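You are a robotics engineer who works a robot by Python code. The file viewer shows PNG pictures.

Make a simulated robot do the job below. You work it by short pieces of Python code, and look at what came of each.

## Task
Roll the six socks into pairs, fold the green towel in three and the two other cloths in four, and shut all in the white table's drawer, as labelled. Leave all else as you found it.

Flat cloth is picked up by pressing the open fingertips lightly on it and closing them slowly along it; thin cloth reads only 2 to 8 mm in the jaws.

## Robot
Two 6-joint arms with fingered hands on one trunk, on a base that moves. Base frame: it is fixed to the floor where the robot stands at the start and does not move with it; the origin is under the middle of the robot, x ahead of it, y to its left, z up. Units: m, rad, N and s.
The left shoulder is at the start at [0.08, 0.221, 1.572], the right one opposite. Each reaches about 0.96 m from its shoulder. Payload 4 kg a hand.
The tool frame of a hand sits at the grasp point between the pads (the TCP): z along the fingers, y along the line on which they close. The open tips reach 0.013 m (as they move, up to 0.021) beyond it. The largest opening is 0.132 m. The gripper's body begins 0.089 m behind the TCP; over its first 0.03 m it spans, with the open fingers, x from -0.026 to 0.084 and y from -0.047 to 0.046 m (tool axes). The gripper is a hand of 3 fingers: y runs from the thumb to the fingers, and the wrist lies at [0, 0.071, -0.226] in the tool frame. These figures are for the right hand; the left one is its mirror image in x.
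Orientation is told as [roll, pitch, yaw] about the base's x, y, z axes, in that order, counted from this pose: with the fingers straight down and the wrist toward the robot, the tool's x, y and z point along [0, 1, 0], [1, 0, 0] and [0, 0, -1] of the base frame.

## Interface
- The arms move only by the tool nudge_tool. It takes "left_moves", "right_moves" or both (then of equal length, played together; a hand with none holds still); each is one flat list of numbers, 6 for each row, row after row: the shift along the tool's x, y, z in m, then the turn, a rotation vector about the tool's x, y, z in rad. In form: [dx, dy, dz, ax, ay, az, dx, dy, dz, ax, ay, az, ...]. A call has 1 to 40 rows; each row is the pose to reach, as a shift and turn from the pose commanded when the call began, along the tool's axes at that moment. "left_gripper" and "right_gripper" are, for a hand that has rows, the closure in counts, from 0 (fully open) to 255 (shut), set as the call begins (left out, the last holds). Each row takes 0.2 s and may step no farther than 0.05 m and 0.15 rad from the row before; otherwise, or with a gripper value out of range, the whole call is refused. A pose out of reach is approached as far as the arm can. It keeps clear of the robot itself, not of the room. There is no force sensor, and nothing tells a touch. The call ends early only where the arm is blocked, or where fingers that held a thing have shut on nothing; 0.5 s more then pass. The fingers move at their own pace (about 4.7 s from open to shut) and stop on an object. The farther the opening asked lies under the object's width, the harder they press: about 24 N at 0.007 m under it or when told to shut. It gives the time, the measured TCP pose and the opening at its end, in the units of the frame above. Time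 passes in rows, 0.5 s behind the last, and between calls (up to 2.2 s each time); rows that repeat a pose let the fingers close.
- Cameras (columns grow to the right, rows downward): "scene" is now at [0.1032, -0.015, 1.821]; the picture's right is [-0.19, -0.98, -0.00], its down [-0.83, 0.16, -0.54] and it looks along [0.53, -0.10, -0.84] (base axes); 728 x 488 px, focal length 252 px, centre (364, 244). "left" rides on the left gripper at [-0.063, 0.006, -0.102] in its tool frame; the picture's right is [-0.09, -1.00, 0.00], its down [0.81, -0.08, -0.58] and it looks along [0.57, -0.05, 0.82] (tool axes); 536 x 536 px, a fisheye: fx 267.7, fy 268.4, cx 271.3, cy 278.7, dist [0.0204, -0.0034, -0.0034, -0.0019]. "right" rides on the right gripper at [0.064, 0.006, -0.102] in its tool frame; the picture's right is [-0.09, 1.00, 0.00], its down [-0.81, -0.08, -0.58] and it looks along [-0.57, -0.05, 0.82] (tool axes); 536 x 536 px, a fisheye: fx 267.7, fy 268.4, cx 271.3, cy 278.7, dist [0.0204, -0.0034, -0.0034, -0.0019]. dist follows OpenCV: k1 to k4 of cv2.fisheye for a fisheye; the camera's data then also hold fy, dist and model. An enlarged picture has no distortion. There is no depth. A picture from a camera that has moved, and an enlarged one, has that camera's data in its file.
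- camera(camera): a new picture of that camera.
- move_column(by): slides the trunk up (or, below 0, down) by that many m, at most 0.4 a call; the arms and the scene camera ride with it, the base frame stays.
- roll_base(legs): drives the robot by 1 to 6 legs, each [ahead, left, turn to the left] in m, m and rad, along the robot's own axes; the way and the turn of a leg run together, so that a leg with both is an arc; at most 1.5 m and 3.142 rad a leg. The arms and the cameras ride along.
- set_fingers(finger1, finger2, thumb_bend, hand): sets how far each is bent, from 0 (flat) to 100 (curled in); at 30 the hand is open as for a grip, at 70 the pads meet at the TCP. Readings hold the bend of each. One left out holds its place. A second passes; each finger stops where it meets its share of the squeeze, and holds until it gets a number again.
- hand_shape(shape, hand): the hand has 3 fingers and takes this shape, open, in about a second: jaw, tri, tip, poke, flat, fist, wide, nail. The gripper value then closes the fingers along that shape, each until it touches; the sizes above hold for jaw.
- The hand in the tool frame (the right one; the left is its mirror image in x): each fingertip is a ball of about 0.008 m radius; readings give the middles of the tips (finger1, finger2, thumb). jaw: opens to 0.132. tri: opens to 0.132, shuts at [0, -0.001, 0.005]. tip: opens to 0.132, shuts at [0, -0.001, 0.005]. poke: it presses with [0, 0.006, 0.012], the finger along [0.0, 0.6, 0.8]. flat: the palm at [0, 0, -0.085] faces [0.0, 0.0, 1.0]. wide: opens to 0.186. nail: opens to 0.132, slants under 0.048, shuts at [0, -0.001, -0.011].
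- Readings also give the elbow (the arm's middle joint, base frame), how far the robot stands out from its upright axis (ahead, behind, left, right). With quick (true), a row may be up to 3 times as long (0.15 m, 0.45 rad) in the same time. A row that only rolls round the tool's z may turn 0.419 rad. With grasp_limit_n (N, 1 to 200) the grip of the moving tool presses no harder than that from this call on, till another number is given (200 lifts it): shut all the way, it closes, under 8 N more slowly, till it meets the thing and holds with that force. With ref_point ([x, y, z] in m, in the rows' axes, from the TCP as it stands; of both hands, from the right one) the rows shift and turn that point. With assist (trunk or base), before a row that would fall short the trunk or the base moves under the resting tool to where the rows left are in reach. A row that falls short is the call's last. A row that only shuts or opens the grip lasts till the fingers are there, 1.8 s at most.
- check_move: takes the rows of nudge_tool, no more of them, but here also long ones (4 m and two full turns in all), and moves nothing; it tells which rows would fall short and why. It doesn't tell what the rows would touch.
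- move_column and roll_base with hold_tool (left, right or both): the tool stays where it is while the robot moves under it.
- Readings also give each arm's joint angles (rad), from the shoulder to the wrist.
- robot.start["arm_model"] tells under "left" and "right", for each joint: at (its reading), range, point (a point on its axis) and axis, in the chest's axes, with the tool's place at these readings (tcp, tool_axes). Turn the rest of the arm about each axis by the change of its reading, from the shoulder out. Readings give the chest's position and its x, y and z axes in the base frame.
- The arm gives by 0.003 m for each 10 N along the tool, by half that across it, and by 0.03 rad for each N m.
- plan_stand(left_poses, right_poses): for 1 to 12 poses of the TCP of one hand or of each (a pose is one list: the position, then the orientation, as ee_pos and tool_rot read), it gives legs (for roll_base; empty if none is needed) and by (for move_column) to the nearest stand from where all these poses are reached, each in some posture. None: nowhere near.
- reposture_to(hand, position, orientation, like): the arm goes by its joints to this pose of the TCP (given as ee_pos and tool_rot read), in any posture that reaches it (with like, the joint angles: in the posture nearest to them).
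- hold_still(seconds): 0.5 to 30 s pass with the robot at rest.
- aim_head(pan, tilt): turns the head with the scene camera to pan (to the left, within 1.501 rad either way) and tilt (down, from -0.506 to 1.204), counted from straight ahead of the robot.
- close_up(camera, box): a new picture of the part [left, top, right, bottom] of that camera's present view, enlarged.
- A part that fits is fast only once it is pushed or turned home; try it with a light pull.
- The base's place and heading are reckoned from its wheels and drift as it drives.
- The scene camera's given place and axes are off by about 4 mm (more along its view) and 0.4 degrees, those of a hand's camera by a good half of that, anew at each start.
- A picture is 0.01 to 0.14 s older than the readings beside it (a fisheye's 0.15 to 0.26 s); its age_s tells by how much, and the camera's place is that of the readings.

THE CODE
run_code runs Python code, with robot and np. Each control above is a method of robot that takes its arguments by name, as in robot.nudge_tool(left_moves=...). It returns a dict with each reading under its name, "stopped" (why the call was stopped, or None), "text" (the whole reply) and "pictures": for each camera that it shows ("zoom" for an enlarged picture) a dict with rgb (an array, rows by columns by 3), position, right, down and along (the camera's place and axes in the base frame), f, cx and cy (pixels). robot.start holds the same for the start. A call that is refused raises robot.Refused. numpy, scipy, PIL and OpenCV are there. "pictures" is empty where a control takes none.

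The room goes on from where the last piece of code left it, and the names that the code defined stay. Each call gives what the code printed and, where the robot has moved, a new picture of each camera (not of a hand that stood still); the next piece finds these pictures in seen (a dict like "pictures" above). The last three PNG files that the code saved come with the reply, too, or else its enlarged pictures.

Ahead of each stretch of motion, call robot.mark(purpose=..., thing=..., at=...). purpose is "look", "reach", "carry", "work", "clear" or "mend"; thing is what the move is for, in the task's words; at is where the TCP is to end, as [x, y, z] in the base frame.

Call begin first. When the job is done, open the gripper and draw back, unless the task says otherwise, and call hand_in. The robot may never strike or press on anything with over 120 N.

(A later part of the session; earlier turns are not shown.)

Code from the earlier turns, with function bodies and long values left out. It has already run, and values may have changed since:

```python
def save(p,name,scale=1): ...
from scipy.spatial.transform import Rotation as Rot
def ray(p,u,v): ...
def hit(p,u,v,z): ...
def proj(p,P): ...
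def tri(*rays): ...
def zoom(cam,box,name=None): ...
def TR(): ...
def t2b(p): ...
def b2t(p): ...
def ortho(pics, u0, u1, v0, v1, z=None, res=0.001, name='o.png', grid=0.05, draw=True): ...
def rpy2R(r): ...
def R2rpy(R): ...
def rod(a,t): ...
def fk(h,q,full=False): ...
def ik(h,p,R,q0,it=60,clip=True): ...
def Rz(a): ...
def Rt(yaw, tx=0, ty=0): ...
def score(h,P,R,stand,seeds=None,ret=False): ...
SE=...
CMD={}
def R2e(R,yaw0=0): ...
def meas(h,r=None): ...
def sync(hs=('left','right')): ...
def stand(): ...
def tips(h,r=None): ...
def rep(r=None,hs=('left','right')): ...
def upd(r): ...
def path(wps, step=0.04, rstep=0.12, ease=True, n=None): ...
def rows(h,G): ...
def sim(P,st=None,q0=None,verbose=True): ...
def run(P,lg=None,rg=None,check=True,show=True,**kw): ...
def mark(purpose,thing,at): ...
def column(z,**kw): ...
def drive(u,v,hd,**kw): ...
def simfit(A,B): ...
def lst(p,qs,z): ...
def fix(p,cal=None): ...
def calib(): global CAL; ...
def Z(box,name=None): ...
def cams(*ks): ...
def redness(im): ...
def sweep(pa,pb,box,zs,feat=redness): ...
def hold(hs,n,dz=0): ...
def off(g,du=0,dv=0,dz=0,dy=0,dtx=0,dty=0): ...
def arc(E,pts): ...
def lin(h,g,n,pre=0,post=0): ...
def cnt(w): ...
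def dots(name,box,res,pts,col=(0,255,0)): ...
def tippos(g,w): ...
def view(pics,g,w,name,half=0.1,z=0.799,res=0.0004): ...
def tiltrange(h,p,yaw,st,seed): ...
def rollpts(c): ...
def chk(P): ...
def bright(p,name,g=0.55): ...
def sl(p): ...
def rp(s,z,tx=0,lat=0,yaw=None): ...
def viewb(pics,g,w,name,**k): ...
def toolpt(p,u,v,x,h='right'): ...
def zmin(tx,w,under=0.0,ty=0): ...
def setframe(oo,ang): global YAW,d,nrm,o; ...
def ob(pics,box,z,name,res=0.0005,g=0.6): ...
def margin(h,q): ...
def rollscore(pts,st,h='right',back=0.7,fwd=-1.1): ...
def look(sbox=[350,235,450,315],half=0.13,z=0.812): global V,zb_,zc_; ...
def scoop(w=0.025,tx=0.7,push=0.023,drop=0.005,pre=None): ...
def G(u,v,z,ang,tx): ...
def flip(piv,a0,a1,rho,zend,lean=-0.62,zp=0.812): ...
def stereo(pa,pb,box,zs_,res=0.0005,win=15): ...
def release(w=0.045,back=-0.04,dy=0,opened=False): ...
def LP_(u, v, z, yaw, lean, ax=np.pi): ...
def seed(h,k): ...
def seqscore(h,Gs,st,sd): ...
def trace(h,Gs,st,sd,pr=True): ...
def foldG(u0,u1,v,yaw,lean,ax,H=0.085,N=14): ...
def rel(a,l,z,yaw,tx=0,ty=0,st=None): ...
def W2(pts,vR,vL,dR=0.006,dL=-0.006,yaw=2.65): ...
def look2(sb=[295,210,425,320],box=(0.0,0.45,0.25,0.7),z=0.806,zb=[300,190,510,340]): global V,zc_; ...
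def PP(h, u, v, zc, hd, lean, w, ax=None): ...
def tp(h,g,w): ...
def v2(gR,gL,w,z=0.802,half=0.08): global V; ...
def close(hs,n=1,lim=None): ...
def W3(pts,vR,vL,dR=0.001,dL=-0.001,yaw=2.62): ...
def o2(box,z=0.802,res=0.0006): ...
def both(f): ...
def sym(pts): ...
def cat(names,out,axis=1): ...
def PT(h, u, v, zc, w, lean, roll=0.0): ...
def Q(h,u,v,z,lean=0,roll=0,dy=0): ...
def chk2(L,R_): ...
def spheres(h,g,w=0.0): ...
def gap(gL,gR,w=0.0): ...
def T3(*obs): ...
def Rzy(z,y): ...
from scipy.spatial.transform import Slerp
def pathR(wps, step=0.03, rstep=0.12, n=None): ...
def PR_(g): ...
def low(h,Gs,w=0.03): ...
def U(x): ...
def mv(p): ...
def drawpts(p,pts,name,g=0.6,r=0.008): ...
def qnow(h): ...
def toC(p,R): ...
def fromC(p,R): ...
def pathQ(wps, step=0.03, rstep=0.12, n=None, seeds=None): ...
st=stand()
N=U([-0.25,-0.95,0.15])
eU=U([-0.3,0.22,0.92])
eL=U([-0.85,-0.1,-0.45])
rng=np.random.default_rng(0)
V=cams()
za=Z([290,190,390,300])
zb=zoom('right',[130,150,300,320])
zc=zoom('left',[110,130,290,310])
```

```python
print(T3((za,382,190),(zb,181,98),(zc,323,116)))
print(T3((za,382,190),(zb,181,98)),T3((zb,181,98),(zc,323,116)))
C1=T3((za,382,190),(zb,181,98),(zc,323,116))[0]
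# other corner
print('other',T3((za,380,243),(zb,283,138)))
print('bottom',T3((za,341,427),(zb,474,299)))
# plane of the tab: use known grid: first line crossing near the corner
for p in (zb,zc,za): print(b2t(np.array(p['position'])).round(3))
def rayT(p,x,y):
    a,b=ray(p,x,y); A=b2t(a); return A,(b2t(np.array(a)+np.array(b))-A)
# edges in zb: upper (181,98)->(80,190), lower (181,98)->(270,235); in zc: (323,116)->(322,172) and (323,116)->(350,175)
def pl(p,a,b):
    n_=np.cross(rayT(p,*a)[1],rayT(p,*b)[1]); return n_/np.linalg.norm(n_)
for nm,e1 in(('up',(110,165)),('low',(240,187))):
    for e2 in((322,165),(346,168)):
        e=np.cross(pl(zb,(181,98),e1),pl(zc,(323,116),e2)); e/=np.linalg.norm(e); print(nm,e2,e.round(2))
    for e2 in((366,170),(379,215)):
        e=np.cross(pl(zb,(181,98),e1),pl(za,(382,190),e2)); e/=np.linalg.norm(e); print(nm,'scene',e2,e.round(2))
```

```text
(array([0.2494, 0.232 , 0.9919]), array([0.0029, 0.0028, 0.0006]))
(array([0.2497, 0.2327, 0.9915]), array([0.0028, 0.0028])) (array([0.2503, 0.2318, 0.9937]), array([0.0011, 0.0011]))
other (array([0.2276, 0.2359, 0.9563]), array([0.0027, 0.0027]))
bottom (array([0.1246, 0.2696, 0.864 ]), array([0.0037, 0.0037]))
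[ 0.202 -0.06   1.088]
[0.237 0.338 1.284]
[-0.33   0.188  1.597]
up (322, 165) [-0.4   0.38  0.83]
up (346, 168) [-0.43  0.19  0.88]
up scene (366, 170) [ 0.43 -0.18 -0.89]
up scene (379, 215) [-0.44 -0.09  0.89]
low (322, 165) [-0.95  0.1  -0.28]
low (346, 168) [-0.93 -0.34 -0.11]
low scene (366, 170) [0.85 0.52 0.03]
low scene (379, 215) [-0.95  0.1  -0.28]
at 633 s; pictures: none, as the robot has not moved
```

```python
C1=np.array([0.250,0.232,0.993]); eU=np.array([-0.43,0.19,0.88]); eL=np.array([-0.95,0.1,-0.28]); eU/=np.linalg.norm(eU); eL/=np.linalg.norm(eL)
nC=np.cross(eU,eL); nC/=np.linalg.norm(nC); print(nC,eU@eL)
gL0=CMD['left'].copy(); st0=stand()
GP=C1+0.012*(eU+eL)
res=[]
for cz in (1.339,1.45,1.55):
  st=(st0[0],st0[1],st0[2],cz)
  for phi in (0,-0.3,-0.6,-0.9,-1.2,-1.5):
    for uu in (-0.05,0.05,0.15):
      for vv in (0.2,0.3,0.4):
        pL=np.array([uu,vv,1.19]); RL=Rz(phi)@Rt(*gL0[3:])
        mL=score('left',pL,RL,st,[qnow('left')])
        if mL<0.1: continue
        pR=pL+Rz(phi)@(GP-gL0[:3])
        for a in (0.5,0.25,0.0):
            e2=np.cross(nC,eL); e2*=np.sign(e2@eU)
            zz=np.cos(a)*eL+np.sin(a)*e2
            RR=Rz(phi)@Rzy(zz,nC)
            mR=score('right',pR,RR,st,[qnow('right')])
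            if mR>0.05: res.append((min(mL,mR),cz,phi,uu,vv,a,mL,mR))
res.sort(reverse=True)
for r_ in res[:30]: print(np.round(r_,2))
print(len(res))
```

```text
[-0.1446 -0.9794  0.1408] 0.1823495592372714
[ 0.12  1.55 -0.3  -0.05  0.2   0.    0.12  0.2 ]
1
at 633 s; pictures: none, as the robot has not moved
```

```python
e2=np.cross(nC,eL); e2*=np.sign(e2@eU)
def zdir(a): return np.cos(a)*eL+np.sin(a)*e2
for cz in (1.339,1.55):
  st=(st0[0],st0[1],st0[2],cz)
  for uu,vv in((-0.1,0.1),(-0.1,0.25),(0.05,0.1),(0.05,0.25),(0.19,0.28)):
    row=[]
    for phi in (0.3,0,-0.3,-0.6,-0.9,-1.2):
        pL=np.array([uu,vv,1.19]); RL=Rz(phi)@Rt(*gL0[3:])
        mL=score('left',pL,RL,st,[qnow('left')])
        pR=pL+Rz(phi)@(GP-gL0[:3])
        row.append('%5.2f|'%mL+','.join('%5.2f'%score('right',pR,Rz(phi)@Rzy(zdir(a),nC),st,[qnow('right')]) for a in (0.5,0.0,-0.3)))
    print(cz,uu,vv,'  '.join(row))
```

```text
1.339 -0.1 0.1 -0.21|-1.00,-1.00,-1.00   0.01|-0.91,-0.80,-0.77   0.17|-0.84,-0.66,-0.58   0.09|-0.82,-0.61,-0.50  -0.07|-0.82,-0.67,-0.55  -0.36|-0.78,-0.71,-0.66
1.339 -0.1 0.25 -0.49|-0.52,-0.48,-0.49  -0.17|-0.59,-0.39,-0.29   0.07|-0.72,-0.54,-0.42  -0.05|-0.78,-0.71,-0.64  -0.26|-0.76,-0.84,-0.86  -0.49|-0.64,-0.95,-1.00
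1.339 0.05 0.1  0.31|-0.73,-0.41,-0.64   0.31|-0.44,-0.41,-0.50   0.18|-0.20,-0.26,-0.28   0.02|-0.49,-0.30,-0.17  -0.32|-0.67,-0.55,-0.45  -0.75|-0.75,-0.75,-0.71
1.339 0.05 0.25  0.21|-0.53,-0.26,-0.06   0.15|-0.25,-0.02,-0.06   0.02|-0.12,-0.11,-0.02  -0.26|-0.53,-0.45,-0.37  -0.62|-0.68,-0.72,-0.70  -1.00|-0.74,-0.99,-1.00
1.339 0.19 0.28  0.32|-1.00,-0.82,-0.63   0.16|-0.85,-0.67,-0.51  -0.05|-0.64,-0.41,-0.22  -0.47|-0.27,-0.06, 0.08  -0.95|-0.26,-0.40,-0.42  -1.00|-0.55,-0.83,-0.88
1.55 -0.1 0.1  0.14|-0.50,-0.04,-0.32   0.23|-0.31,-0.16,-0.16   0.37|-0.14,-0.04, 0.01   0.13| 0.04, 0.08, 0.13  -0.18| 0.13, 0.21, 0.25  -0.61| 0.16, 0.17, 0.11
1.55 -0.1 0.25  0.01|-0.48,-0.16, 0.10   0.14|-0.35, 0.18, 0.17   0.00|-0.12, 0.26, 0.29  -0.39| 0.25, 0.15, 0.14  -0.77| 0.18, 0.07, 0.01  -1.00| 0.17, 0.04,-0.22
1.55 0.05 0.1  0.49|-1.00,-0.52,-0.29   0.55|-0.74,-0.43,-0.19   0.30|-0.59,-0.30,-0.09   0.06|-0.45,-0.05, 0.29  -0.34|-0.19, 0.29, 0.25  -0.78| 0.28, 0.12, 0.07
1.55 0.05 0.25  0.40|-0.95,-0.66,-0.45   0.25|-0.81,-0.53,-0.26   0.02|-0.64,-0.28,-0.02  -0.40|-0.36, 0.00, 0.29  -0.85|-0.10, 0.15, 0.06  -1.00| 0.28, 0.00,-0.25
1.55 0.19 0.28  0.50|-1.00,-1.00,-1.00   0.25|-1.00,-1.00,-0.83   0.01|-1.00,-0.82,-0.60  -0.40|-0.83,-0.52,-0.32  -0.53|-0.53,-0.21,-0.02  -1.00|-0.27, 0.21,-0.07
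at 633 s; pictures: none, as the robot has not moved
```

```python
import time
t0=time.time(); res=[]
for cz in (1.45,1.52):
  st=(st0[0],st0[1],st0[2],cz)
  for phi in (-0.2,-0.4,-0.6,-0.8,-1.0):
    for uu in (-0.05,0.0,0.05,0.1):
      for vv in (0.1,0.17,0.24):
        pL=np.array([uu,vv,1.17]); RL=Rz(phi)@Rt(gL0[3],0.35,gL0[5])
        mL=score('left',pL,RL,st,[qnow('left')])
        if mL<0.08: continue
        pR=pL+Rz(phi)@(GP-gL0[:3])
        for a in (0.3,0.1):
          for b in (0,0.25,-0.25):
            RR=Rz(phi+b)@Rzy(zdir(a),nC)
            mR=score('right',pR,RR,st,[qnow('right')])
            if mR>0.08: res.append((min(mL,mR),cz,phi,uu,vv,a,b,mL,mR))
res.sort(reverse=True)
for r_ in res[:40]: print(np.round(r_,2))
print(len(res),time.time()-t0)
```

```text
[ 0.19  1.52 -0.2  -0.05  0.17  0.1  -0.25  0.19  0.2 ]
[ 0.16  1.52 -0.4   0.    0.1   0.1  -0.25  0.16  0.23]
[ 0.15  1.52 -0.4  -0.05  0.1   0.1  -0.25  0.18  0.15]
[ 0.14  1.52 -0.4  -0.05  0.1   0.3  -0.25  0.18  0.14]
[ 0.1   1.52 -0.2  -0.05  0.1   0.1  -0.25  0.32  0.1 ]
[ 0.1   1.45 -0.2   0.    0.17  0.3  -0.25  0.1   0.15]
[ 0.1   1.45 -0.2   0.    0.17  0.1  -0.25  0.1   0.15]
[ 0.09  1.45 -0.4   0.    0.1   0.3  -0.25  0.09  0.11]
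[ 0.09  1.45 -0.4   0.    0.1   0.1  -0.25  0.09  0.11]
[ 0.09  1.45 -0.4   0.05  0.1   0.1  -0.25  0.09  0.19]
10 2.747699499130249
at 633 s; pictures: none, as the robot has not moved
```

```python
res=[]; st=tuple(st0)
for zL in (1.15,1.19):
  for phi in (0,-0.15,-0.3):
    for uu in (0.04,0.08,0.12):
      for vv in (0.17,0.22,0.27,0.32):
        pL=np.array([uu,vv,zL]); RL=Rz(phi)@Rt(*gL0[3:])
        mL=score('left',pL,RL,st,[qnow('left')])
        if mL<0.06: continue
        pR=pL+Rz(phi)@(GP-gL0[:3])
        for a in (0.4,0.25,0.1):
          for b in (-0.25,-0.4):
           for c_ in (0,0.25,-0.25):
            RR=Rz(phi+b)@Rzy(zdir(a),nC)@rod(np.array([0,0,1.]),c_)
            mR=score('right',pR,RR,st,[qnow('right')])
            if mR>0.06: res.append((min(mL,mR),zL,phi,uu,vv,a,b,c_,mL,mR))
res.sort(key=lambda r_:-(r_[0]+0.3*r_[5]))
for r_ in res[:30]: print(np.round(r_,2))
print(len(res))
```

```text
[ 0.11  1.15 -0.3   0.08  0.17  0.4  -0.4  -0.25  0.11  0.12]
[ 0.1   1.19 -0.3   0.12  0.17  0.4  -0.4  -0.25  0.1   0.12]
[ 0.1   1.15 -0.15  0.04  0.17  0.4  -0.4  -0.25  0.19  0.1 ]
[ 0.09  1.15 -0.15  0.04  0.22  0.4  -0.4  -0.25  0.13  0.09]
[ 0.14  1.15  0.    0.04  0.22  0.25 -0.4  -0.25  0.2   0.14]
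[ 0.14  1.15  0.    0.04  0.27  0.25 -0.4  -0.25  0.14  0.17]
[ 0.09  1.19 -0.15  0.08  0.17  0.4  -0.4  -0.25  0.18  0.09]
[ 0.13  1.15 -0.15  0.08  0.22  0.25 -0.4  -0.25  0.13  0.16]
[ 0.08  1.19 -0.15  0.08  0.22  0.4  -0.4  -0.25  0.12  0.08]
[ 0.13  1.15 -0.15  0.04  0.22  0.25 -0.25 -0.25  0.13  0.13]
[ 0.08  1.19  0.    0.04  0.32  0.4  -0.4  -0.25  0.08  0.14]
[ 0.08  1.19  0.    0.04  0.27  0.4  -0.4  -0.25  0.13  0.08]
[ 0.16  1.15 -0.15  0.08  0.17  0.1  -0.4  -0.25  0.19  0.16]
[ 0.07  1.15  0.    0.04  0.17  0.4  -0.4   0.    0.26  0.07]
[ 0.07  1.19 -0.15  0.08  0.27  0.4  -0.4  -0.25  0.07  0.1 ]
[ 0.07  1.15 -0.3   0.04  0.17  0.4  -0.25 -0.25  0.11  0.07]
[ 0.11  1.15 -0.15  0.08  0.17  0.25 -0.4  -0.25  0.19  0.11]
[ 0.11  1.15 -0.3   0.08  0.17  0.25 -0.25 -0.25  0.11  0.15]
[ 0.11  1.15 -0.3   0.08  0.17  0.25 -0.4  -0.25  0.11  0.11]
[ 0.06  1.15 -0.15  0.04  0.27  0.4  -0.4  -0.25  0.06  0.11]
[ 0.1   1.19 -0.3   0.12  0.17  0.25 -0.4  -0.25  0.1   0.11]
[ 0.1   1.15 -0.15  0.04  0.17  0.25 -0.4  -0.25  0.19  0.1 ]
[ 0.14  1.19  0.    0.08  0.22  0.1  -0.4  -0.25  0.19  0.14]
[ 0.09  1.15 -0.15  0.04  0.22  0.25 -0.4  -0.25  0.13  0.09]
[ 0.14  1.15  0.    0.04  0.22  0.1  -0.4  -0.25  0.2   0.14]
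[ 0.14  1.19  0.    0.08  0.27  0.1  -0.4  -0.25  0.14  0.14]
[ 0.14  1.15  0.    0.04  0.27  0.1  -0.25  0.    0.14  0.16]
[ 0.14  1.15  0.    0.04  0.27  0.1  -0.4  -0.25  0.14  0.22]
[ 0.09  1.19  0.    0.08  0.17  0.25 -0.4   0.    0.24  0.09]
[ 0.09  1.19 -0.15  0.08  0.17  0.25 -0.4  -0.25  0.18  0.09]
76
at 633 s; pictures: none, as the robot has not moved
```

```python
phi=-0.15; pL=np.array([0.08,0.22,1.16]); gL1=np.r_[pL,gL0[3]+phi,gL0[4],gL0[5]]
pR=pL+Rz(phi)@(GP-gL0[:3]); RR=Rz(phi-0.35)@Rzy(zdir(0.22),nC)@rod(np.array([0,0,1.]),-0.2)
print(pR.round(3),RR.round(2),R2e(RR,-1.9))
for bk in (0,0.03,0.05,0.07):
    for side in (0,0.02,0.04):
        print(bk,side,round(score('right',pR-bk*RR[:,2]+side*RR[:,1],RR,st0,[qnow('right')]),2),end=' | ')
    print()
pre=pR-0.05*RR[:,2]+0.005*RR[:,1]
P=pathR({'left':[PR_(gL1)],'right':[(pre,RR)]},step=0.02,rstep=0.1)
sim(P); print([gap(a,b,0.04)[0] for a,b in zip(P['left'],P['right'])]); print(P['right'].round(3))
```

```text
[0.116 0.17  0.97 ] [[ 0.09 -0.59 -0.8 ]
 [ 0.01 -0.8   0.59]
 [-1.   -0.06 -0.07]] [-2.2038  0.0583 -1.5033]
0 0 0.2 | 0 0.02 0.16 | 0 0.04 0.11 | 
0.03 0 -0.14 | 0.03 0.02 -0.02 | 0.03 0.04 0.14 | 
0.05 0 -0.15 | 0.05 0.02 -0.1 | 0.05 0.04 -0.05 | 
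0.07 0 -0.22 | 0.07 0.02 -0.18 | 0.07 0.04 -0.13 | 
 sim left rows 19 margin,row,joint (np.float64(0.12), 17, 4) max dq 0.02 lowest elbow/wrist 1.045  [] end [-0.05  0.57  2.    1.49 -1.88  2.31]
 sim right rows 19 margin,row,joint (np.float64(-0.04), 16, 2) max dq 0.38 lowest elbow/wrist 0.997 BAD [(16, np.float64(0.005)), (17, np.float64(0.024)), (18, np.float64(0.029))] end [ 0.07  1.02  0.11  1.43 -1.82  2.59]
[0.213, 0.206, 0.2, 0.195, 0.19, 0.187, 0.185, 0.184, 0.184, 0.185, 0.187, 0.186, 0.184, 0.182, 0.182, 0.182, 0.181, 0.181, 0.181]
[[ 0.169  0.043  1.028 -1.943  0.884 -0.075]
 [ 0.169  0.049  1.025 -2.009  0.853 -0.195]
 [ 0.168  0.054  1.022 -2.066  0.817 -0.307]
 [ 0.167  0.059  1.019 -2.115  0.777 -0.412]
 [ 0.166  0.064  1.016 -2.157  0.734 -0.511]
 [ 0.165  0.07   1.012 -2.191  0.689 -0.603]
 [ 0.164  0.075  1.009 -2.218  0.641 -0.689]
 [ 0.163  0.08   1.006 -2.24   0.591 -0.772]
 [ 0.162  0.086  1.003 -2.256  0.541 -0.85 ]
 [ 0.161  0.091  1.    -2.267  0.489 -0.925]
 [ 0.16   0.096  0.997 -2.274  0.437 -0.998]
 [ 0.159  0.102  0.993 -2.276  0.384 -1.069]
 [ 0.158  0.107  0.99  -2.274  0.332 -1.138]
 [ 0.157  0.112  0.987 -2.269  0.279 -1.206]
 [ 0.157  0.118  0.984 -2.26   0.228 -1.273]
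 [ 0.156  0.123  0.981 -2.247  0.177 -1.341]
 [ 0.155  0.128  0.978 -2.231  0.126 -1.408]
 [ 0.154  0.134  0.975 -2.212  0.077 -1.476]
 [ 0.153  0.136  0.973 -2.204  0.058 -1.503]]
at 633 s; pictures: none, as the robot has not moved
```

```python
for pL,phi in (((0.04,0.22,1.16),-0.15),((0.04,0.22,1.18),-0.15),((0.04,0.2,1.18),-0.2),((0.03,0.21,1.19),-0.15),((0.05,0.18,1.19),-0.25)):
    pL=np.array(pL); gL1=np.r_[pL,gL0[3]+phi,gL0[4],gL0[5]]
    pR=pL+Rz(phi)@(GP-gL0[:3]); RR=Rz(phi-0.35)@Rzy(zdir(0.2),nC)@rod(np.array([0,0,1.]),-0.2)
    print(pL,phi,'L',round(score('left',pL,Rt(*gL1[3:]),st0,[qnow('left')]),2),[round(score('right',pR-bk*RR[:,2]+0.005*RR[:,1],RR,st0,[qnow('right')]),2) for bk in(-0.02,0,0.02,0.04,0.05,0.06)])
```

```text
[0.04 0.22 1.16] -0.15 L 0.12 [np.float64(0.0), np.float64(0.04), np.float64(0.08), np.float64(0.14), np.float64(0.16), np.float64(0.15)]
[0.04 0.22 1.18] -0.15 L 0.12 [np.float64(-0.1), np.float64(-0.05), np.float64(0.01), np.float64(0.06), np.float64(0.09), np.float64(0.13)]
[0.04 0.2  1.18] -0.2 L 0.12 [np.float64(-0.14), np.float64(-0.09), np.float64(-0.04), np.float64(0.02), np.float64(0.04), np.float64(0.08)]
[0.03 0.21 1.19] -0.15 L 0.13 [np.float64(-0.18), np.float64(-0.14), np.float64(-0.08), np.float64(-0.01), np.float64(0.02), np.float64(0.05)]
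[0.05 0.18 1.19] -0.25 L 0.12 [np.float64(-0.19), np.float64(-0.15), np.float64(-0.09), np.float64(-0.03), np.float64(0.01), np.float64(0.03)]
at 633 s; pictures: none, as the robot has not moved
```

```python
phi=-0.15; pL=np.array([0.053,0.22,1.155]); gL1=np.r_[pL,gL0[3]+phi,gL0[4],gL0[5]]
pR=pL+Rz(phi)@(GP-gL0[:3]); RR=Rz(phi-0.35)@Rzy(zdir(0.2),nC)@rod(np.array([0,0,1.]),-0.2)
print([round(score('right',pR-bk*RR[:,2]+0.005*RR[:,1],RR,st0,[qnow('right')]),2) for bk in(-0.02,0,0.02,0.04,0.05,0.06)])
pre=pR-0.042*RR[:,2]+0.005*RR[:,1]
P=pathR({'left':[PR_(off(gL1,0.012,0.003,0.003)),PR_(gL1)],'right':[(pre+np.array([0,-0.035,0.015]),Slerp([0,1],Rot.from_matrix([Rt(*CMD['right'][3:]),RR]))(0.75).as_matrix()),(pre,RR)]},step=0.02,rstep=0.11)
ok,_=sim(P); print(P['right'][[0,5,10,-3,-1]].round(3)); 
if ok and chk(P):
    mark('reach','purple cloth',pre); run(P)
    upd(robot.hold_still(seconds=1.5))
    V=cams(); bright(V['scene'],'a.png',0.8); bright(V['right'],'b.png',0.6); bright(V['left'],'c.png',0.7)
```

```text
[np.float64(0.05), np.float64(0.09), np.float64(0.15), np.float64(0.17), np.float64(-0.09), np.float64(-0.04)]
 sim left rows 17 margin,row,joint (np.float64(0.12), 11, 4) max dq 0.05 lowest elbow/wrist 1.032  [] end [-0.05  0.51  2.09  1.5  -1.88  2.35]
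 sim right rows 17 margin,row,joint (np.float64(0.17), 15, 4) max dq 0.17 lowest elbow/wrist 0.986  [] end [ 0.06  0.81  0.5   1.47 -1.83  2.77]
[[ 0.166  0.042  1.028 -1.948  0.881 -0.084]
 [ 0.136  0.065  1.008 -2.206  0.654 -0.655]
 [ 0.121  0.096  0.989 -2.271  0.366 -1.077]
 [ 0.12   0.127  0.974 -2.23   0.135 -1.378]
 [ 0.12   0.141  0.969 -2.2    0.058 -1.483]]
l [ 0.0528  0.2201  1.1551  1.2327  0.551  -0.251 ] err [-0.0002  0.0001  0.0001] w 0.0 tipz [1.1512 1.144  1.1535] bend [71.0, 71.0, 70.0] q [-0.05  0.51  2.1   1.51 -1.88  2.36]
r [ 0.1196  0.1401  0.9677 -2.1963  0.065  -1.48  ] err [-0.0004 -0.0005 -0.0009] w 0.0395 tipz [0.9538 0.9777 0.9698] bend [58.0, 58.0, 58.0] q [ 0.06  0.78  0.56  1.48 -1.84  2.79]
t 637.2 stand [-0.442  0.196  0.018  1.339]
at 639 s; pictures: scene, right, left, a.png, b.png, c.png
```

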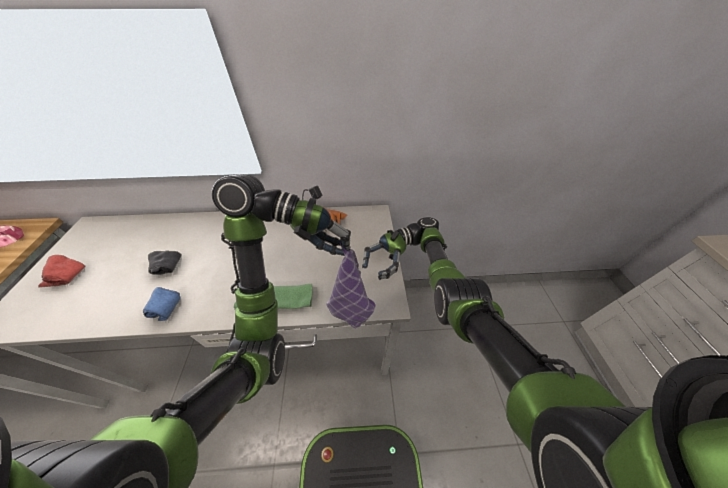

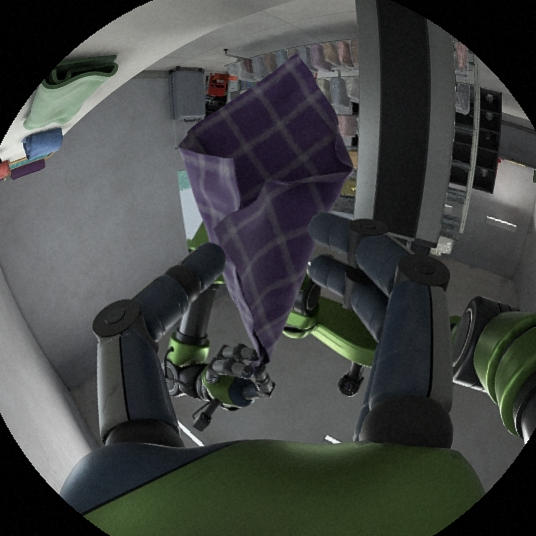

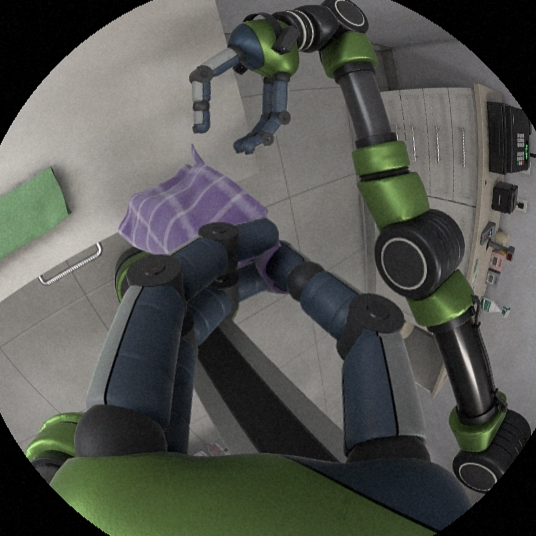

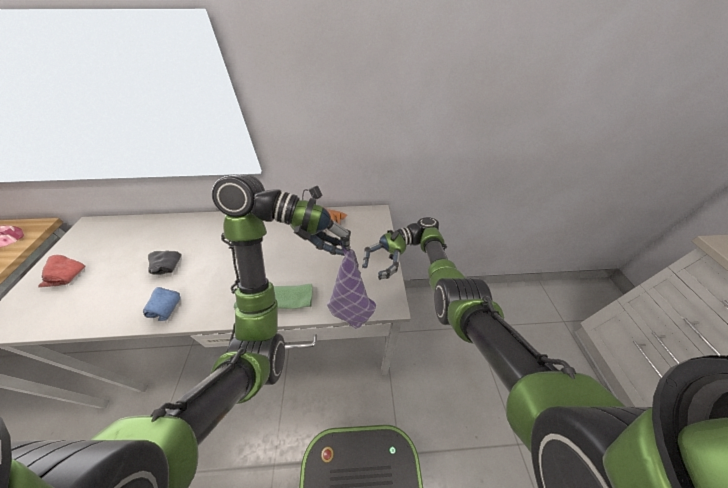

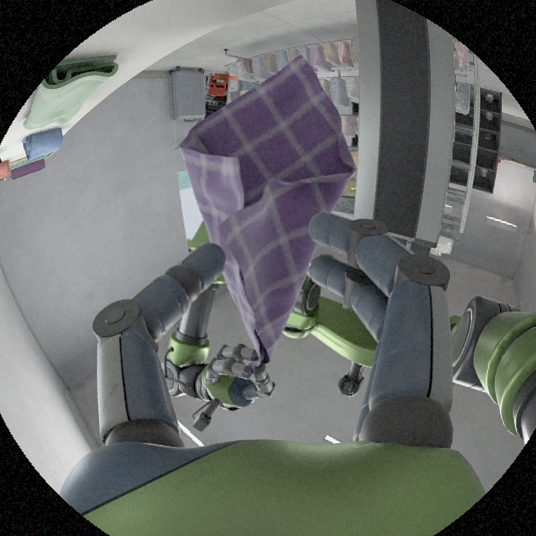

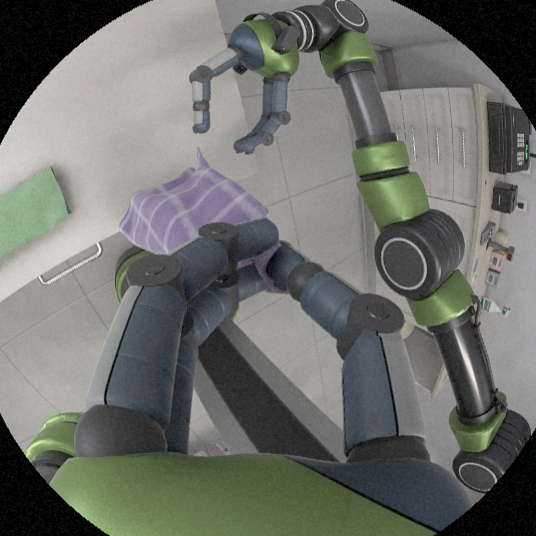

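```python
zb=zoom('right',[170,130,330,290]); zc=zoom('left',[150,90,290,230]); za=Z([315,225,415,335])
bright(za,'a.png',0.7); bright(zb,'b.png',0.55); bright(zc,'c.png',0.7)
```

```text
at 640 s; pictures: a.png, b.png, c.png
```

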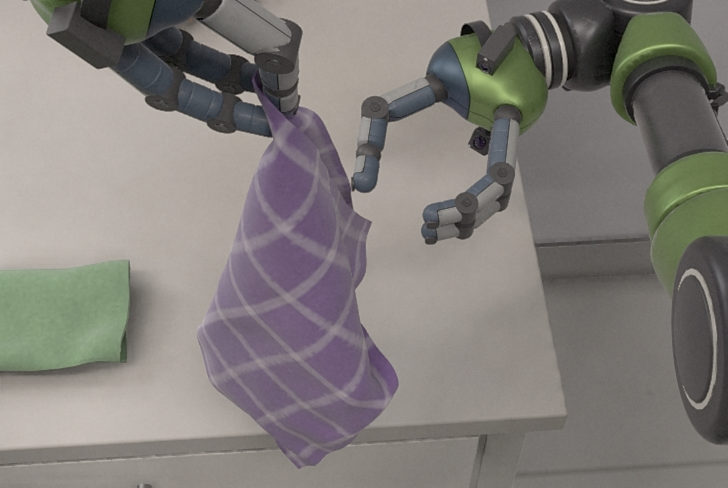

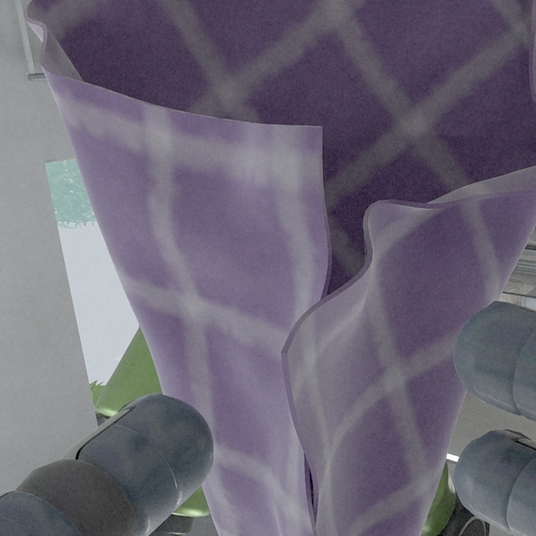

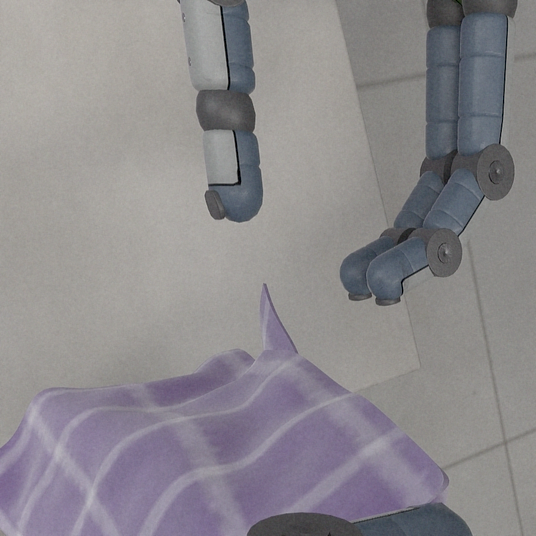

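```python
print(T3((za,370,222),(zb,282,355),(zc,264,285)),T3((zb,282,355),(zc,264,285)))
C1n=T3((zb,282,355),(zc,264,285))[0]
print('C2',T3((za,364,283),(zb,322,127)))
g=CMD['right']; R_=Rt(*g[3:]); print('C1 in tool',(R_.T@(C1n-g[:3])).round(4))
for nm,e1 in(('up',(300,440)),('low',(335,295))):
    for e2_ in((263,340),(292,345)):
        e=np.cross(pl(zb,(282,355),e1),pl(zc,(264,285),e2_)); e/=np.linalg.norm(e); print(nm,e2_,e.round(2),(R_.T@e).round(2))
print((R_.T@Rz(phi)@eU).round(2),(R_.T@Rz(phi)@eL).round(2))
```

```text
(array([0.1027, 0.1641, 0.9584]), array([0.0027, 0.0024, 0.0012])) (array([0.1039, 0.1644, 0.9598]), array([0.0011, 0.0011]))
C2 (array([0.0763, 0.1714, 0.923 ]), array([0.004, 0.004]))
C1 in tool [ 0.0069 -0.0092  0.0277]
up (263, 340) [-0.6   0.47  0.64] [-0.71 -0.06  0.71]
up (292, 345) [-0.42  0.24  0.88] [-0.92 -0.    0.4 ]
low (263, 340) [-0.94  0.32 -0.09] [-0.01  0.3   0.95]
low (292, 345) [-0.67 -0.36 -0.65] [0.58 0.72 0.38]
[-0.92 -0.02  0.39] [0.18 0.37 0.91]
at 640 s; pictures: none, as the robot has not moved
```

```python
g=CMD['right'].copy(); R_=Rt(*g[3:]); tgt=g.copy(); tgt[:3]+=R_@np.array([-0.004,-0.003,0.041])
P={'right':lin('right',tgt,4)}
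mark('reach','purple cloth',tgt); run(P,rg=cnt(0.034))
zb=zoom('right',[170,130,350,310]); zc=zoom('left',[150,90,290,230]); bright(zb,'b.png',0.55); bright(zc,'c.png',0.7)
```

```text
r [ 0.0878  0.1669  0.9684 -2.1963  0.059  -1.484 ] err [-0.0007 -0.0004 -0.0008] w 0.034 tipz [0.9551 0.9784 0.9698] bend [60.0, 60.0, 60.0] q [ 0.01  0.61  0.87  1.52 -1.8   2.94]
t 641.6 stand [-0.442  0.196  0.018  1.339]
at 642 s; pictures: scene, right, b.png, c.png
```

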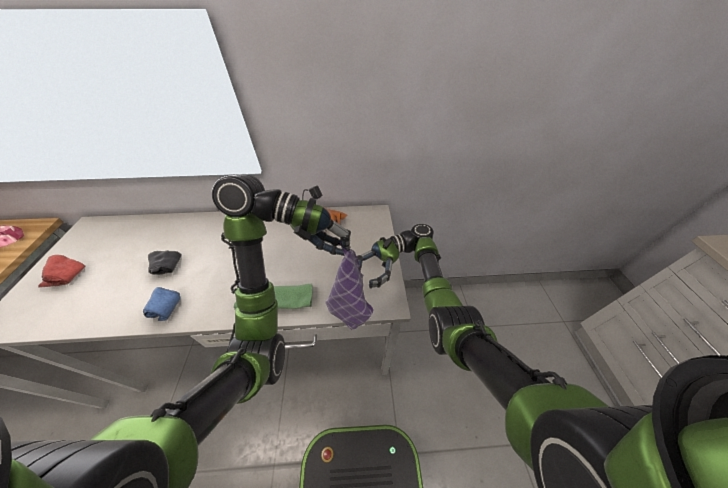

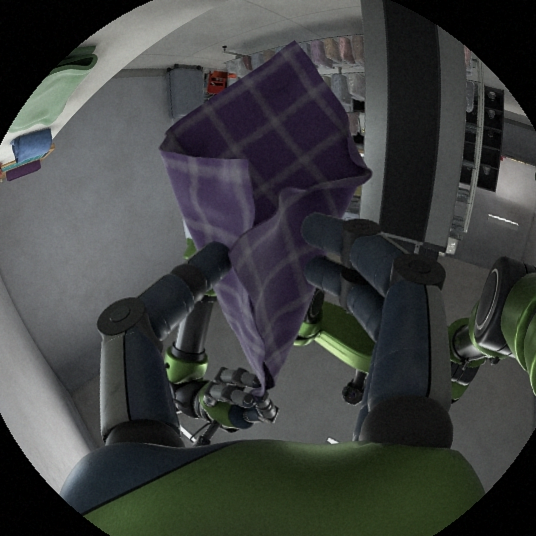

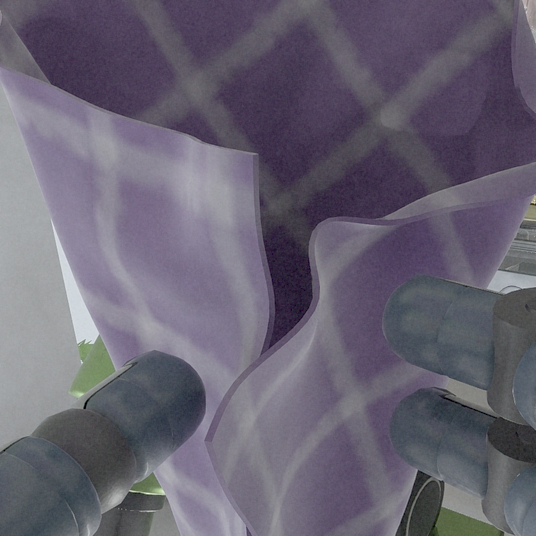

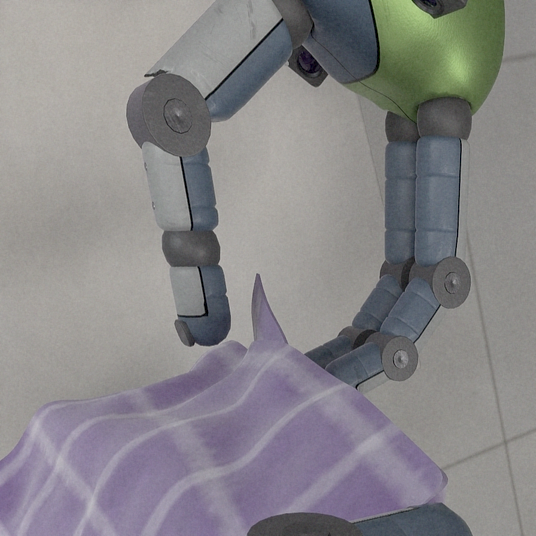

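```python
print(T3((zb,207,440),(zc,258,275)), Rt(*CMD['right'][3:]).T@(T3((zb,207,440),(zc,258,275))[0]-CMD['right'][:3]))
mark('work','purple cloth',CMD['right']); ok=close(['right'],lim=12)
zb=zoom('right',[170,130,350,310]); zc=zoom('left',[150,90,290,230]); bright(zb,'b.png',0.55); bright(zc,'c.png',0.7)
```

```text
(array([0.1082, 0.1683, 0.965 ]), array([0.0021, 0.0021])) [ 0.0062 -0.0122 -0.0149]
r [ 0.088   0.1668  0.9683 -2.1963  0.059  -1.485 ] err [-0.0005 -0.0005 -0.0009] w 0.0 tipz [0.9559 0.9801 0.9681] bend [71.0, 71.0, 70.0] q [ 0.01  0.61  0.86  1.52 -1.8   2.94]
t 644.3 stand [-0.442  0.196  0.018  1.339]
at 645 s; pictures: scene, right, b.png, c.png
```

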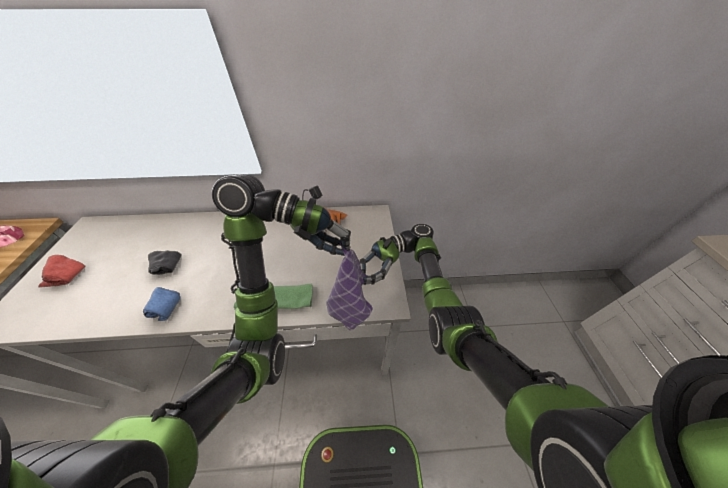

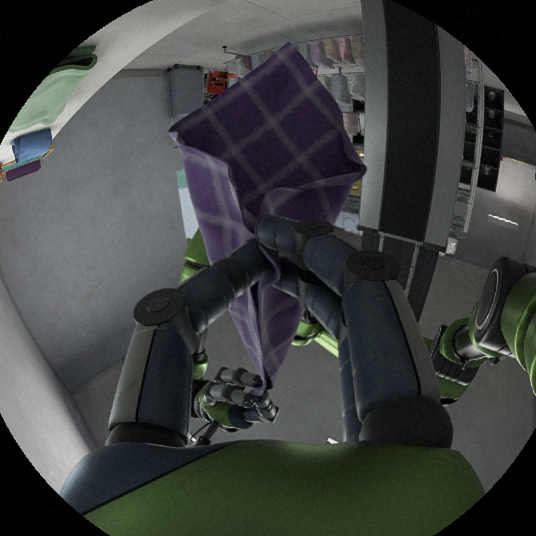

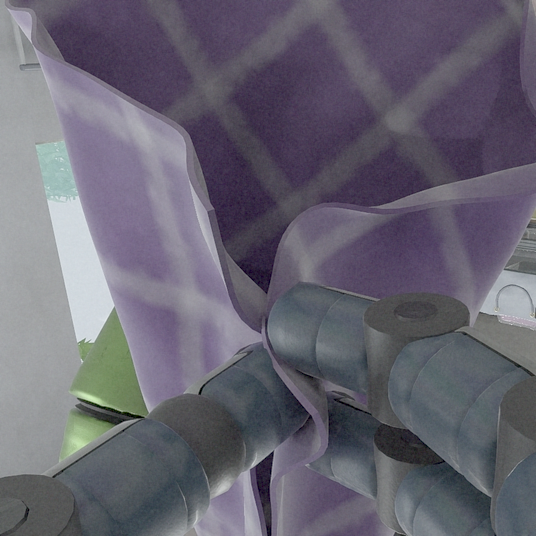

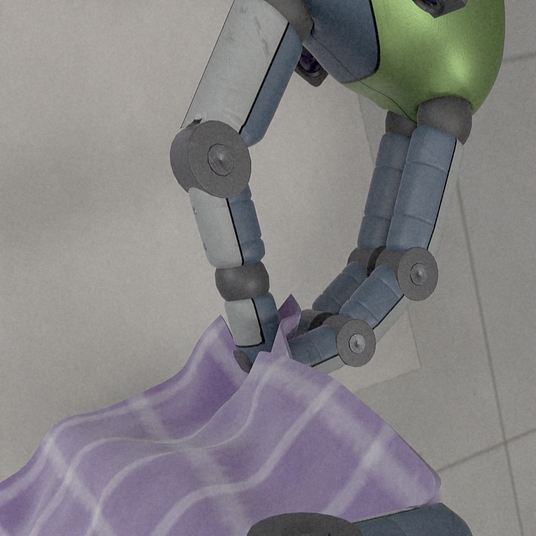

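```python
eL_=np.array([0.10,0.302,1.12,2.62,0.12,0]); eR_=np.array([0.10,0.098,1.12,-2.62,0.12,0])
def arcpath(gLa,gRa,gLb,gRb,N,dist=None):
    s=np.linspace(0,1,N+1)[1:]; s=0.5*(s+(1-np.cos(np.pi*s))/2)
    RLs=Slerp([0,1],Rot.from_matrix([Rt(*gLa[3:]),Rt(*gLb[3:])]))(s).as_matrix(); RRs=Slerp([0,1],Rot.from_matrix([Rt(*gRa[3:]),Rt(*gRb[3:])]))(s).as_matrix()
    da=gRa[:3]-gLa[:3]; db=gRb[:3]-gLb[:3]; la,lb=np.linalg.norm(da),np.linalg.norm(db); ax=np.cross(da,db); an=np.arctan2(np.linalg.norm(ax),da@db); ax/=np.linalg.norm(ax)
    A=[];B=[]; yl,yr=gLa[3],gRa[3]
    for t,RL,RR in zip(s,RLs,RRs):
        pl_=gLa[:3]+t*(gLb[:3]-gLa[:3]); pr_=pl_+rod(ax,an*t)@da/la*(la+t*(lb-la))
        a=R2e(RL,yl); b=R2e(RR,yr); yl,yr=a[0],b[0]; A.append(np.r_[pl_,a]); B.append(np.r_[pr_,b])
    return {'left':np.array(A),'right':np.array(B)}
P=arcpath(CMD['left'],CMD['right'],eL_,eR_,18)
sim(P); print([gap(a,b)[0] for a,b in zip(P['left'],P['right'])]); print(P['right'][::3].round(3))
```

```text
sim left rows 18 margin,row,joint (np.float64(0.0), 17, 5) max dq 0.09 lowest elbow/wrist 1.024  [] end [-0.19  0.53  2.22  0.27 -1.95  3.  ]
 sim right rows 18 margin,row,joint (np.float64(0.0), 3, 5) max dq 0.11 lowest elbow/wrist 0.999 BAD [(3, np.float64(0.001)), (4, np.float64(0.008)), (5, np.float64(0.013)), (6, np.float64(0.019))] end [-0.18  0.52  2.24  0.26 -1.96  3.  ]
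[0.164, 0.165, 0.166, 0.168, 0.168, 0.168, 0.165, 0.163, 0.161, 0.157, 0.153, 0.152, 0.149, 0.145, 0.143, 0.136, 0.127, 0.12]
[[ 0.09   0.162  0.97  -2.212  0.05  -1.437]
 [ 0.094  0.141  0.978 -2.27   0.022 -1.232]
 [ 0.097  0.115  0.998 -2.356  0.004 -0.95 ]
 [ 0.1    0.096  1.031 -2.454  0.014 -0.633]
 [ 0.1    0.09   1.07  -2.54   0.05  -0.335]
 [ 0.1    0.094  1.104 -2.598  0.096 -0.103]]
at 645 s; pictures: none, as the robot has not moved
```

```python
for u_,yw,tx in((0.16,2.55,0.12),(0.16,2.5,0.2),(0.16,2.45,0.2),(0.2,2.55,0.12),(0.2,2.6,0.2)):
    eL_=np.array([u_,0.302,1.11,yw,tx,0]); eR_=np.array([u_,0.098,1.11,-yw,tx,0])
    P=arcpath(CMD['left'],CMD['right'],eL_,eR_,18); print(u_,yw,tx); sim(P)
```

```text
0.16 2.55 0.12
 sim left rows 18 margin,row,joint (np.float64(0.1), 17, 5) max dq 0.09 lowest elbow/wrist 1.030  [] end [-0.15  0.6   2.01  0.34 -1.83  2.91]
 sim right rows 18 margin,row,joint (np.float64(0.0), 7, 5) max dq 0.09 lowest elbow/wrist 0.998 BAD [(8, np.float64(0.002)), (9, np.float64(0.002)), (10, np.float64(0.002))] end [-0.14  0.59  2.03  0.33 -1.84  2.92]
0.16 2.5 0.2
 sim left rows 18 margin,row,joint (np.float64(0.13), 17, 5) max dq 0.08 lowest elbow/wrist 1.029  [] end [-0.13  0.56  2.05  0.42 -1.77  2.87]
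 sim right rows 18 margin,row,joint (np.float64(0.03), 10, 5) max dq 0.09 lowest elbow/wrist 0.998  [] end [-0.11  0.55  2.07  0.4  -1.77  2.89]
0.16 2.45 0.2
 sim left rows 18 margin,row,joint (np.float64(0.13), 0, 4) max dq 0.08 lowest elbow/wrist 1.030  [] end [-0.11  0.57  2.04  0.46 -1.78  2.84]
 sim right rows 18 margin,row,joint (np.float64(0.04), 7, 5) max dq 0.09 lowest elbow/wrist 0.998  [] end [-0.1   0.55  2.06  0.45 -1.78  2.86]
0.2 2.55 0.12
 sim left rows 18 margin,row,joint (np.float64(0.13), 17, 5) max dq 0.09 lowest elbow/wrist 1.032  [] end [-0.14  0.67  1.86  0.34 -1.76  2.87]
 sim right rows 18 margin,row,joint (np.float64(0.03), 10, 5) max dq 0.08 lowest elbow/wrist 0.998  [] end [-0.12  0.65  1.89  0.33 -1.76  2.89]
0.2 2.6 0.2
 sim left rows 18 margin,row,joint (np.float64(0.1), 17, 5) max dq 0.09 lowest elbow/wrist 1.031  [] end [-0.14  0.62  1.93  0.33 -1.69  2.91]
 sim right rows 18 margin,row,joint (np.float64(0.01), 8, 5) max dq 0.09 lowest elbow/wrist 0.998  [] end [-0.12  0.61  1.95  0.32 -1.69  2.92]
at 645 s; pictures: none, as the robot has not moved
```

```python
eL_=np.array([0.17,0.302,1.11,2.5,0.2,0]); eR_=np.array([0.17,0.100,1.11,-2.5,0.2,0])
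P=arcpath(CMD['left'],CMD['right'],eL_,eR_,18)
P['right'][:,3]+=0.07*np.sin(np.pi*np.arange(1,19)/18)
ok,_=sim(P); print(np.linalg.norm(P['left'][:,:3]-P['right'][:,:3],axis=1).round(3))
if ok and chk(P):
    mark('work','purple cloth',eR_); run(P)
    a=zoom('scene',[280,190,440,340]); bright(a,'a.png',0.7)
```

```text
sim left rows 18 margin,row,joint (np.float64(0.13), 0, 4) max dq 0.08 lowest elbow/wrist 1.030  [] end [-0.12  0.58  2.02  0.42 -1.75  2.87]
 sim right rows 18 margin,row,joint (np.float64(0.07), 6, 5) max dq 0.10 lowest elbow/wrist 0.998  [] end [-0.11  0.57  2.04  0.4  -1.76  2.88]
[0.197 0.197 0.197 0.197 0.198 0.198 0.198 0.199 0.199 0.2   0.2   0.2   0.201 0.201 0.201 0.202 0.202 0.202]
l [0.1702 0.302  1.11   2.5007 0.199  0.    ] err [0.0002 0.     0.    ] w 0.0 tipz [1.1035 1.1037 1.1062] bend [71.0, 71.0, 70.0] q [-0.12  0.57  2.03  0.42 -1.76  2.87]
r [ 0.1687  0.0996  1.1099 -2.4983  0.204  -0.002 ] err [-0.0013 -0.0004 -0.0001] w 0.0 tipz [1.1041 1.1016 1.1065] bend [72.0, 71.0, 70.0] q [-0.11  0.56  2.06  0.4  -1.76  2.89]
t 649.0 stand [-0.442  0.196  0.018  1.339]
at 649 s; pictures: scene, right, left, a.png
```

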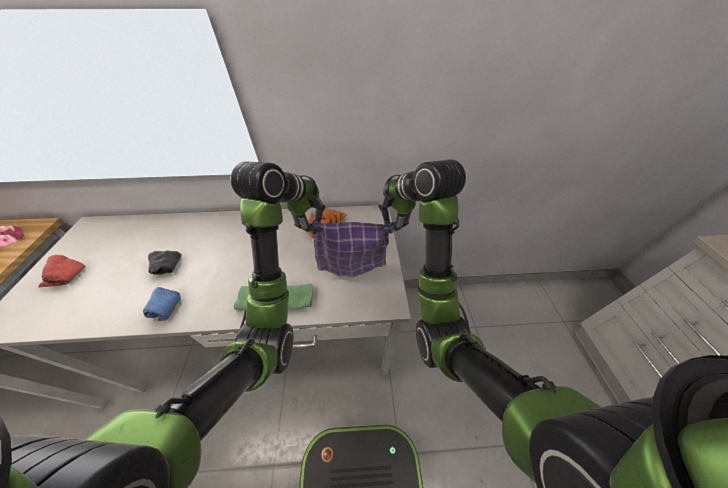

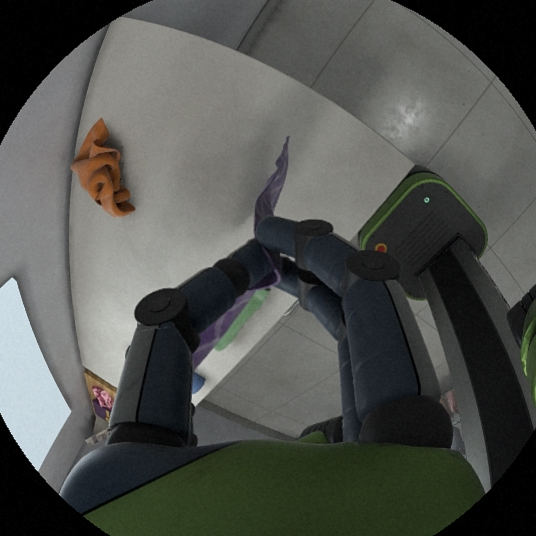

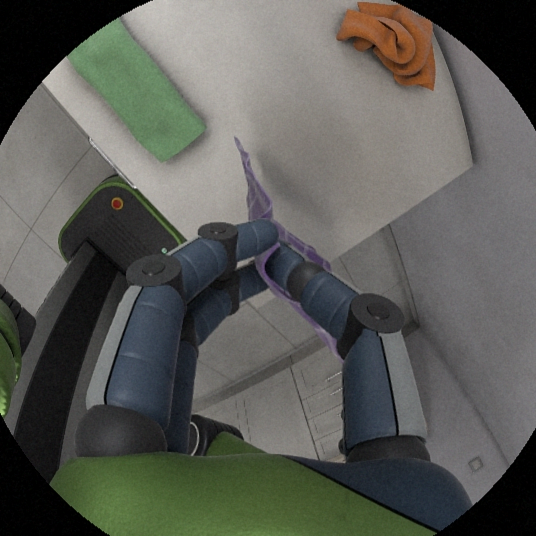

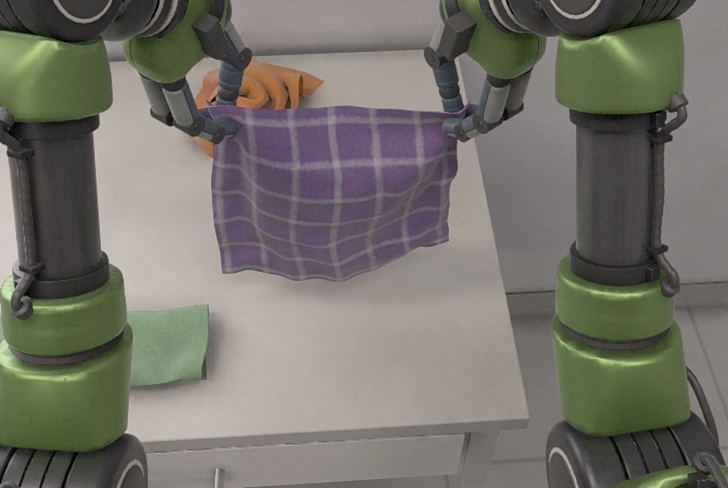

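```python
za=Z([300,205,405,290]); zb=zoom('right',[190,110,390,310]); zc=zoom('left',[170,110,370,310])
bright(za,'a.png',0.7); bright(zb,'b.png',0.55); bright(zc,'c.png',0.7)
```

```text
at 651 s; pictures: a.png, b.png, c.png
```

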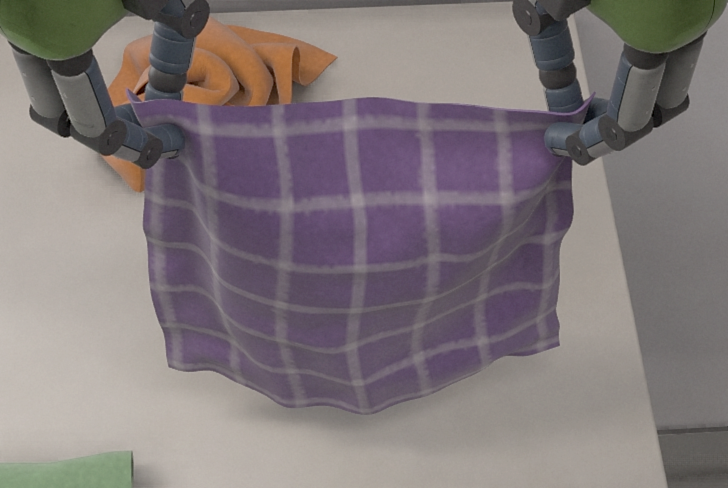

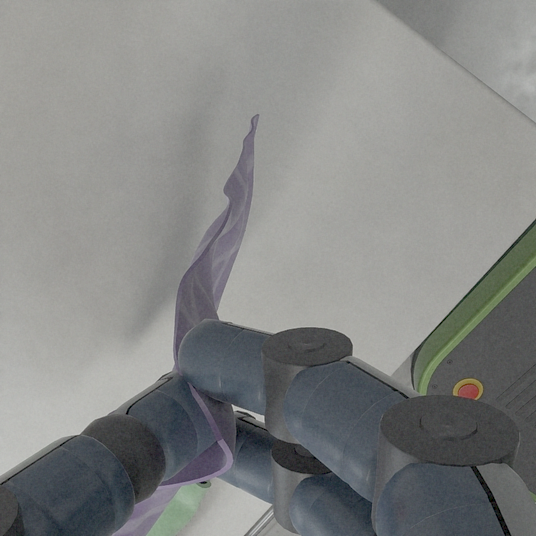

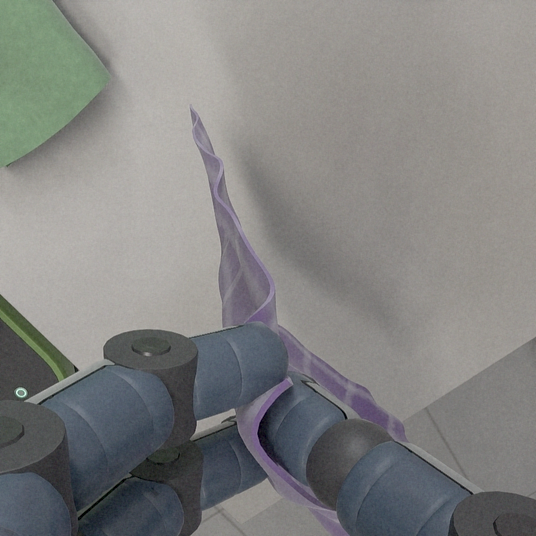

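```python
print('BR',T3((za,559,347),(zb,257,114)))
print('BL',T3((za,169,368),(zc,191,105)))
print('TL',T3((za,127,90),(zc,290,380)))
print('TR',T3((za,595,92),(zb,222,441)))
# top edge / lines on plane u=0.165
def onU(p,x,y,u):
    A,D=rayT(p,x,y); return (A+D*(u-A[0])/D[0]).round(3)
for x,y in((203,104),(278,104),(350,98),(425,102),(502,108),(352,125),(357,202),(360,262),(358,310),(352,350),(360,383),(365,413)):
    print((x,y),onU(za,x,y,0.16))
```

```text
BR (array([0.2077, 0.0876, 0.8575]), array([0.002, 0.002]))
BL (array([0.1937, 0.3273, 0.8633]), array([0.0013, 0.0013]))
TL (array([0.1776, 0.3134, 1.1153]), array([0.0013, 0.0013]))
TR (array([0.1669, 0.0928, 1.1192]), array([0.0019, 0.0019]))
(203, 104) [0.16  0.276 1.121]
(278, 104) [0.16  0.241 1.12 ]
(350, 98) [0.16  0.207 1.123]
(425, 102) [0.16  0.172 1.12 ]
(502, 108) [0.16  0.136 1.115]
(352, 125) [0.16  0.207 1.105]
(357, 202) [0.16  0.207 1.05 ]
(360, 262) [0.16  0.207 1.002]
(358, 310) [0.16  0.209 0.961]
(352, 350) [0.16  0.214 0.923]
(360, 383) [0.16 0.21 0.89]
(365, 413) [0.16  0.208 0.858]
at 651 s; pictures: none, as the robot has not moved
```

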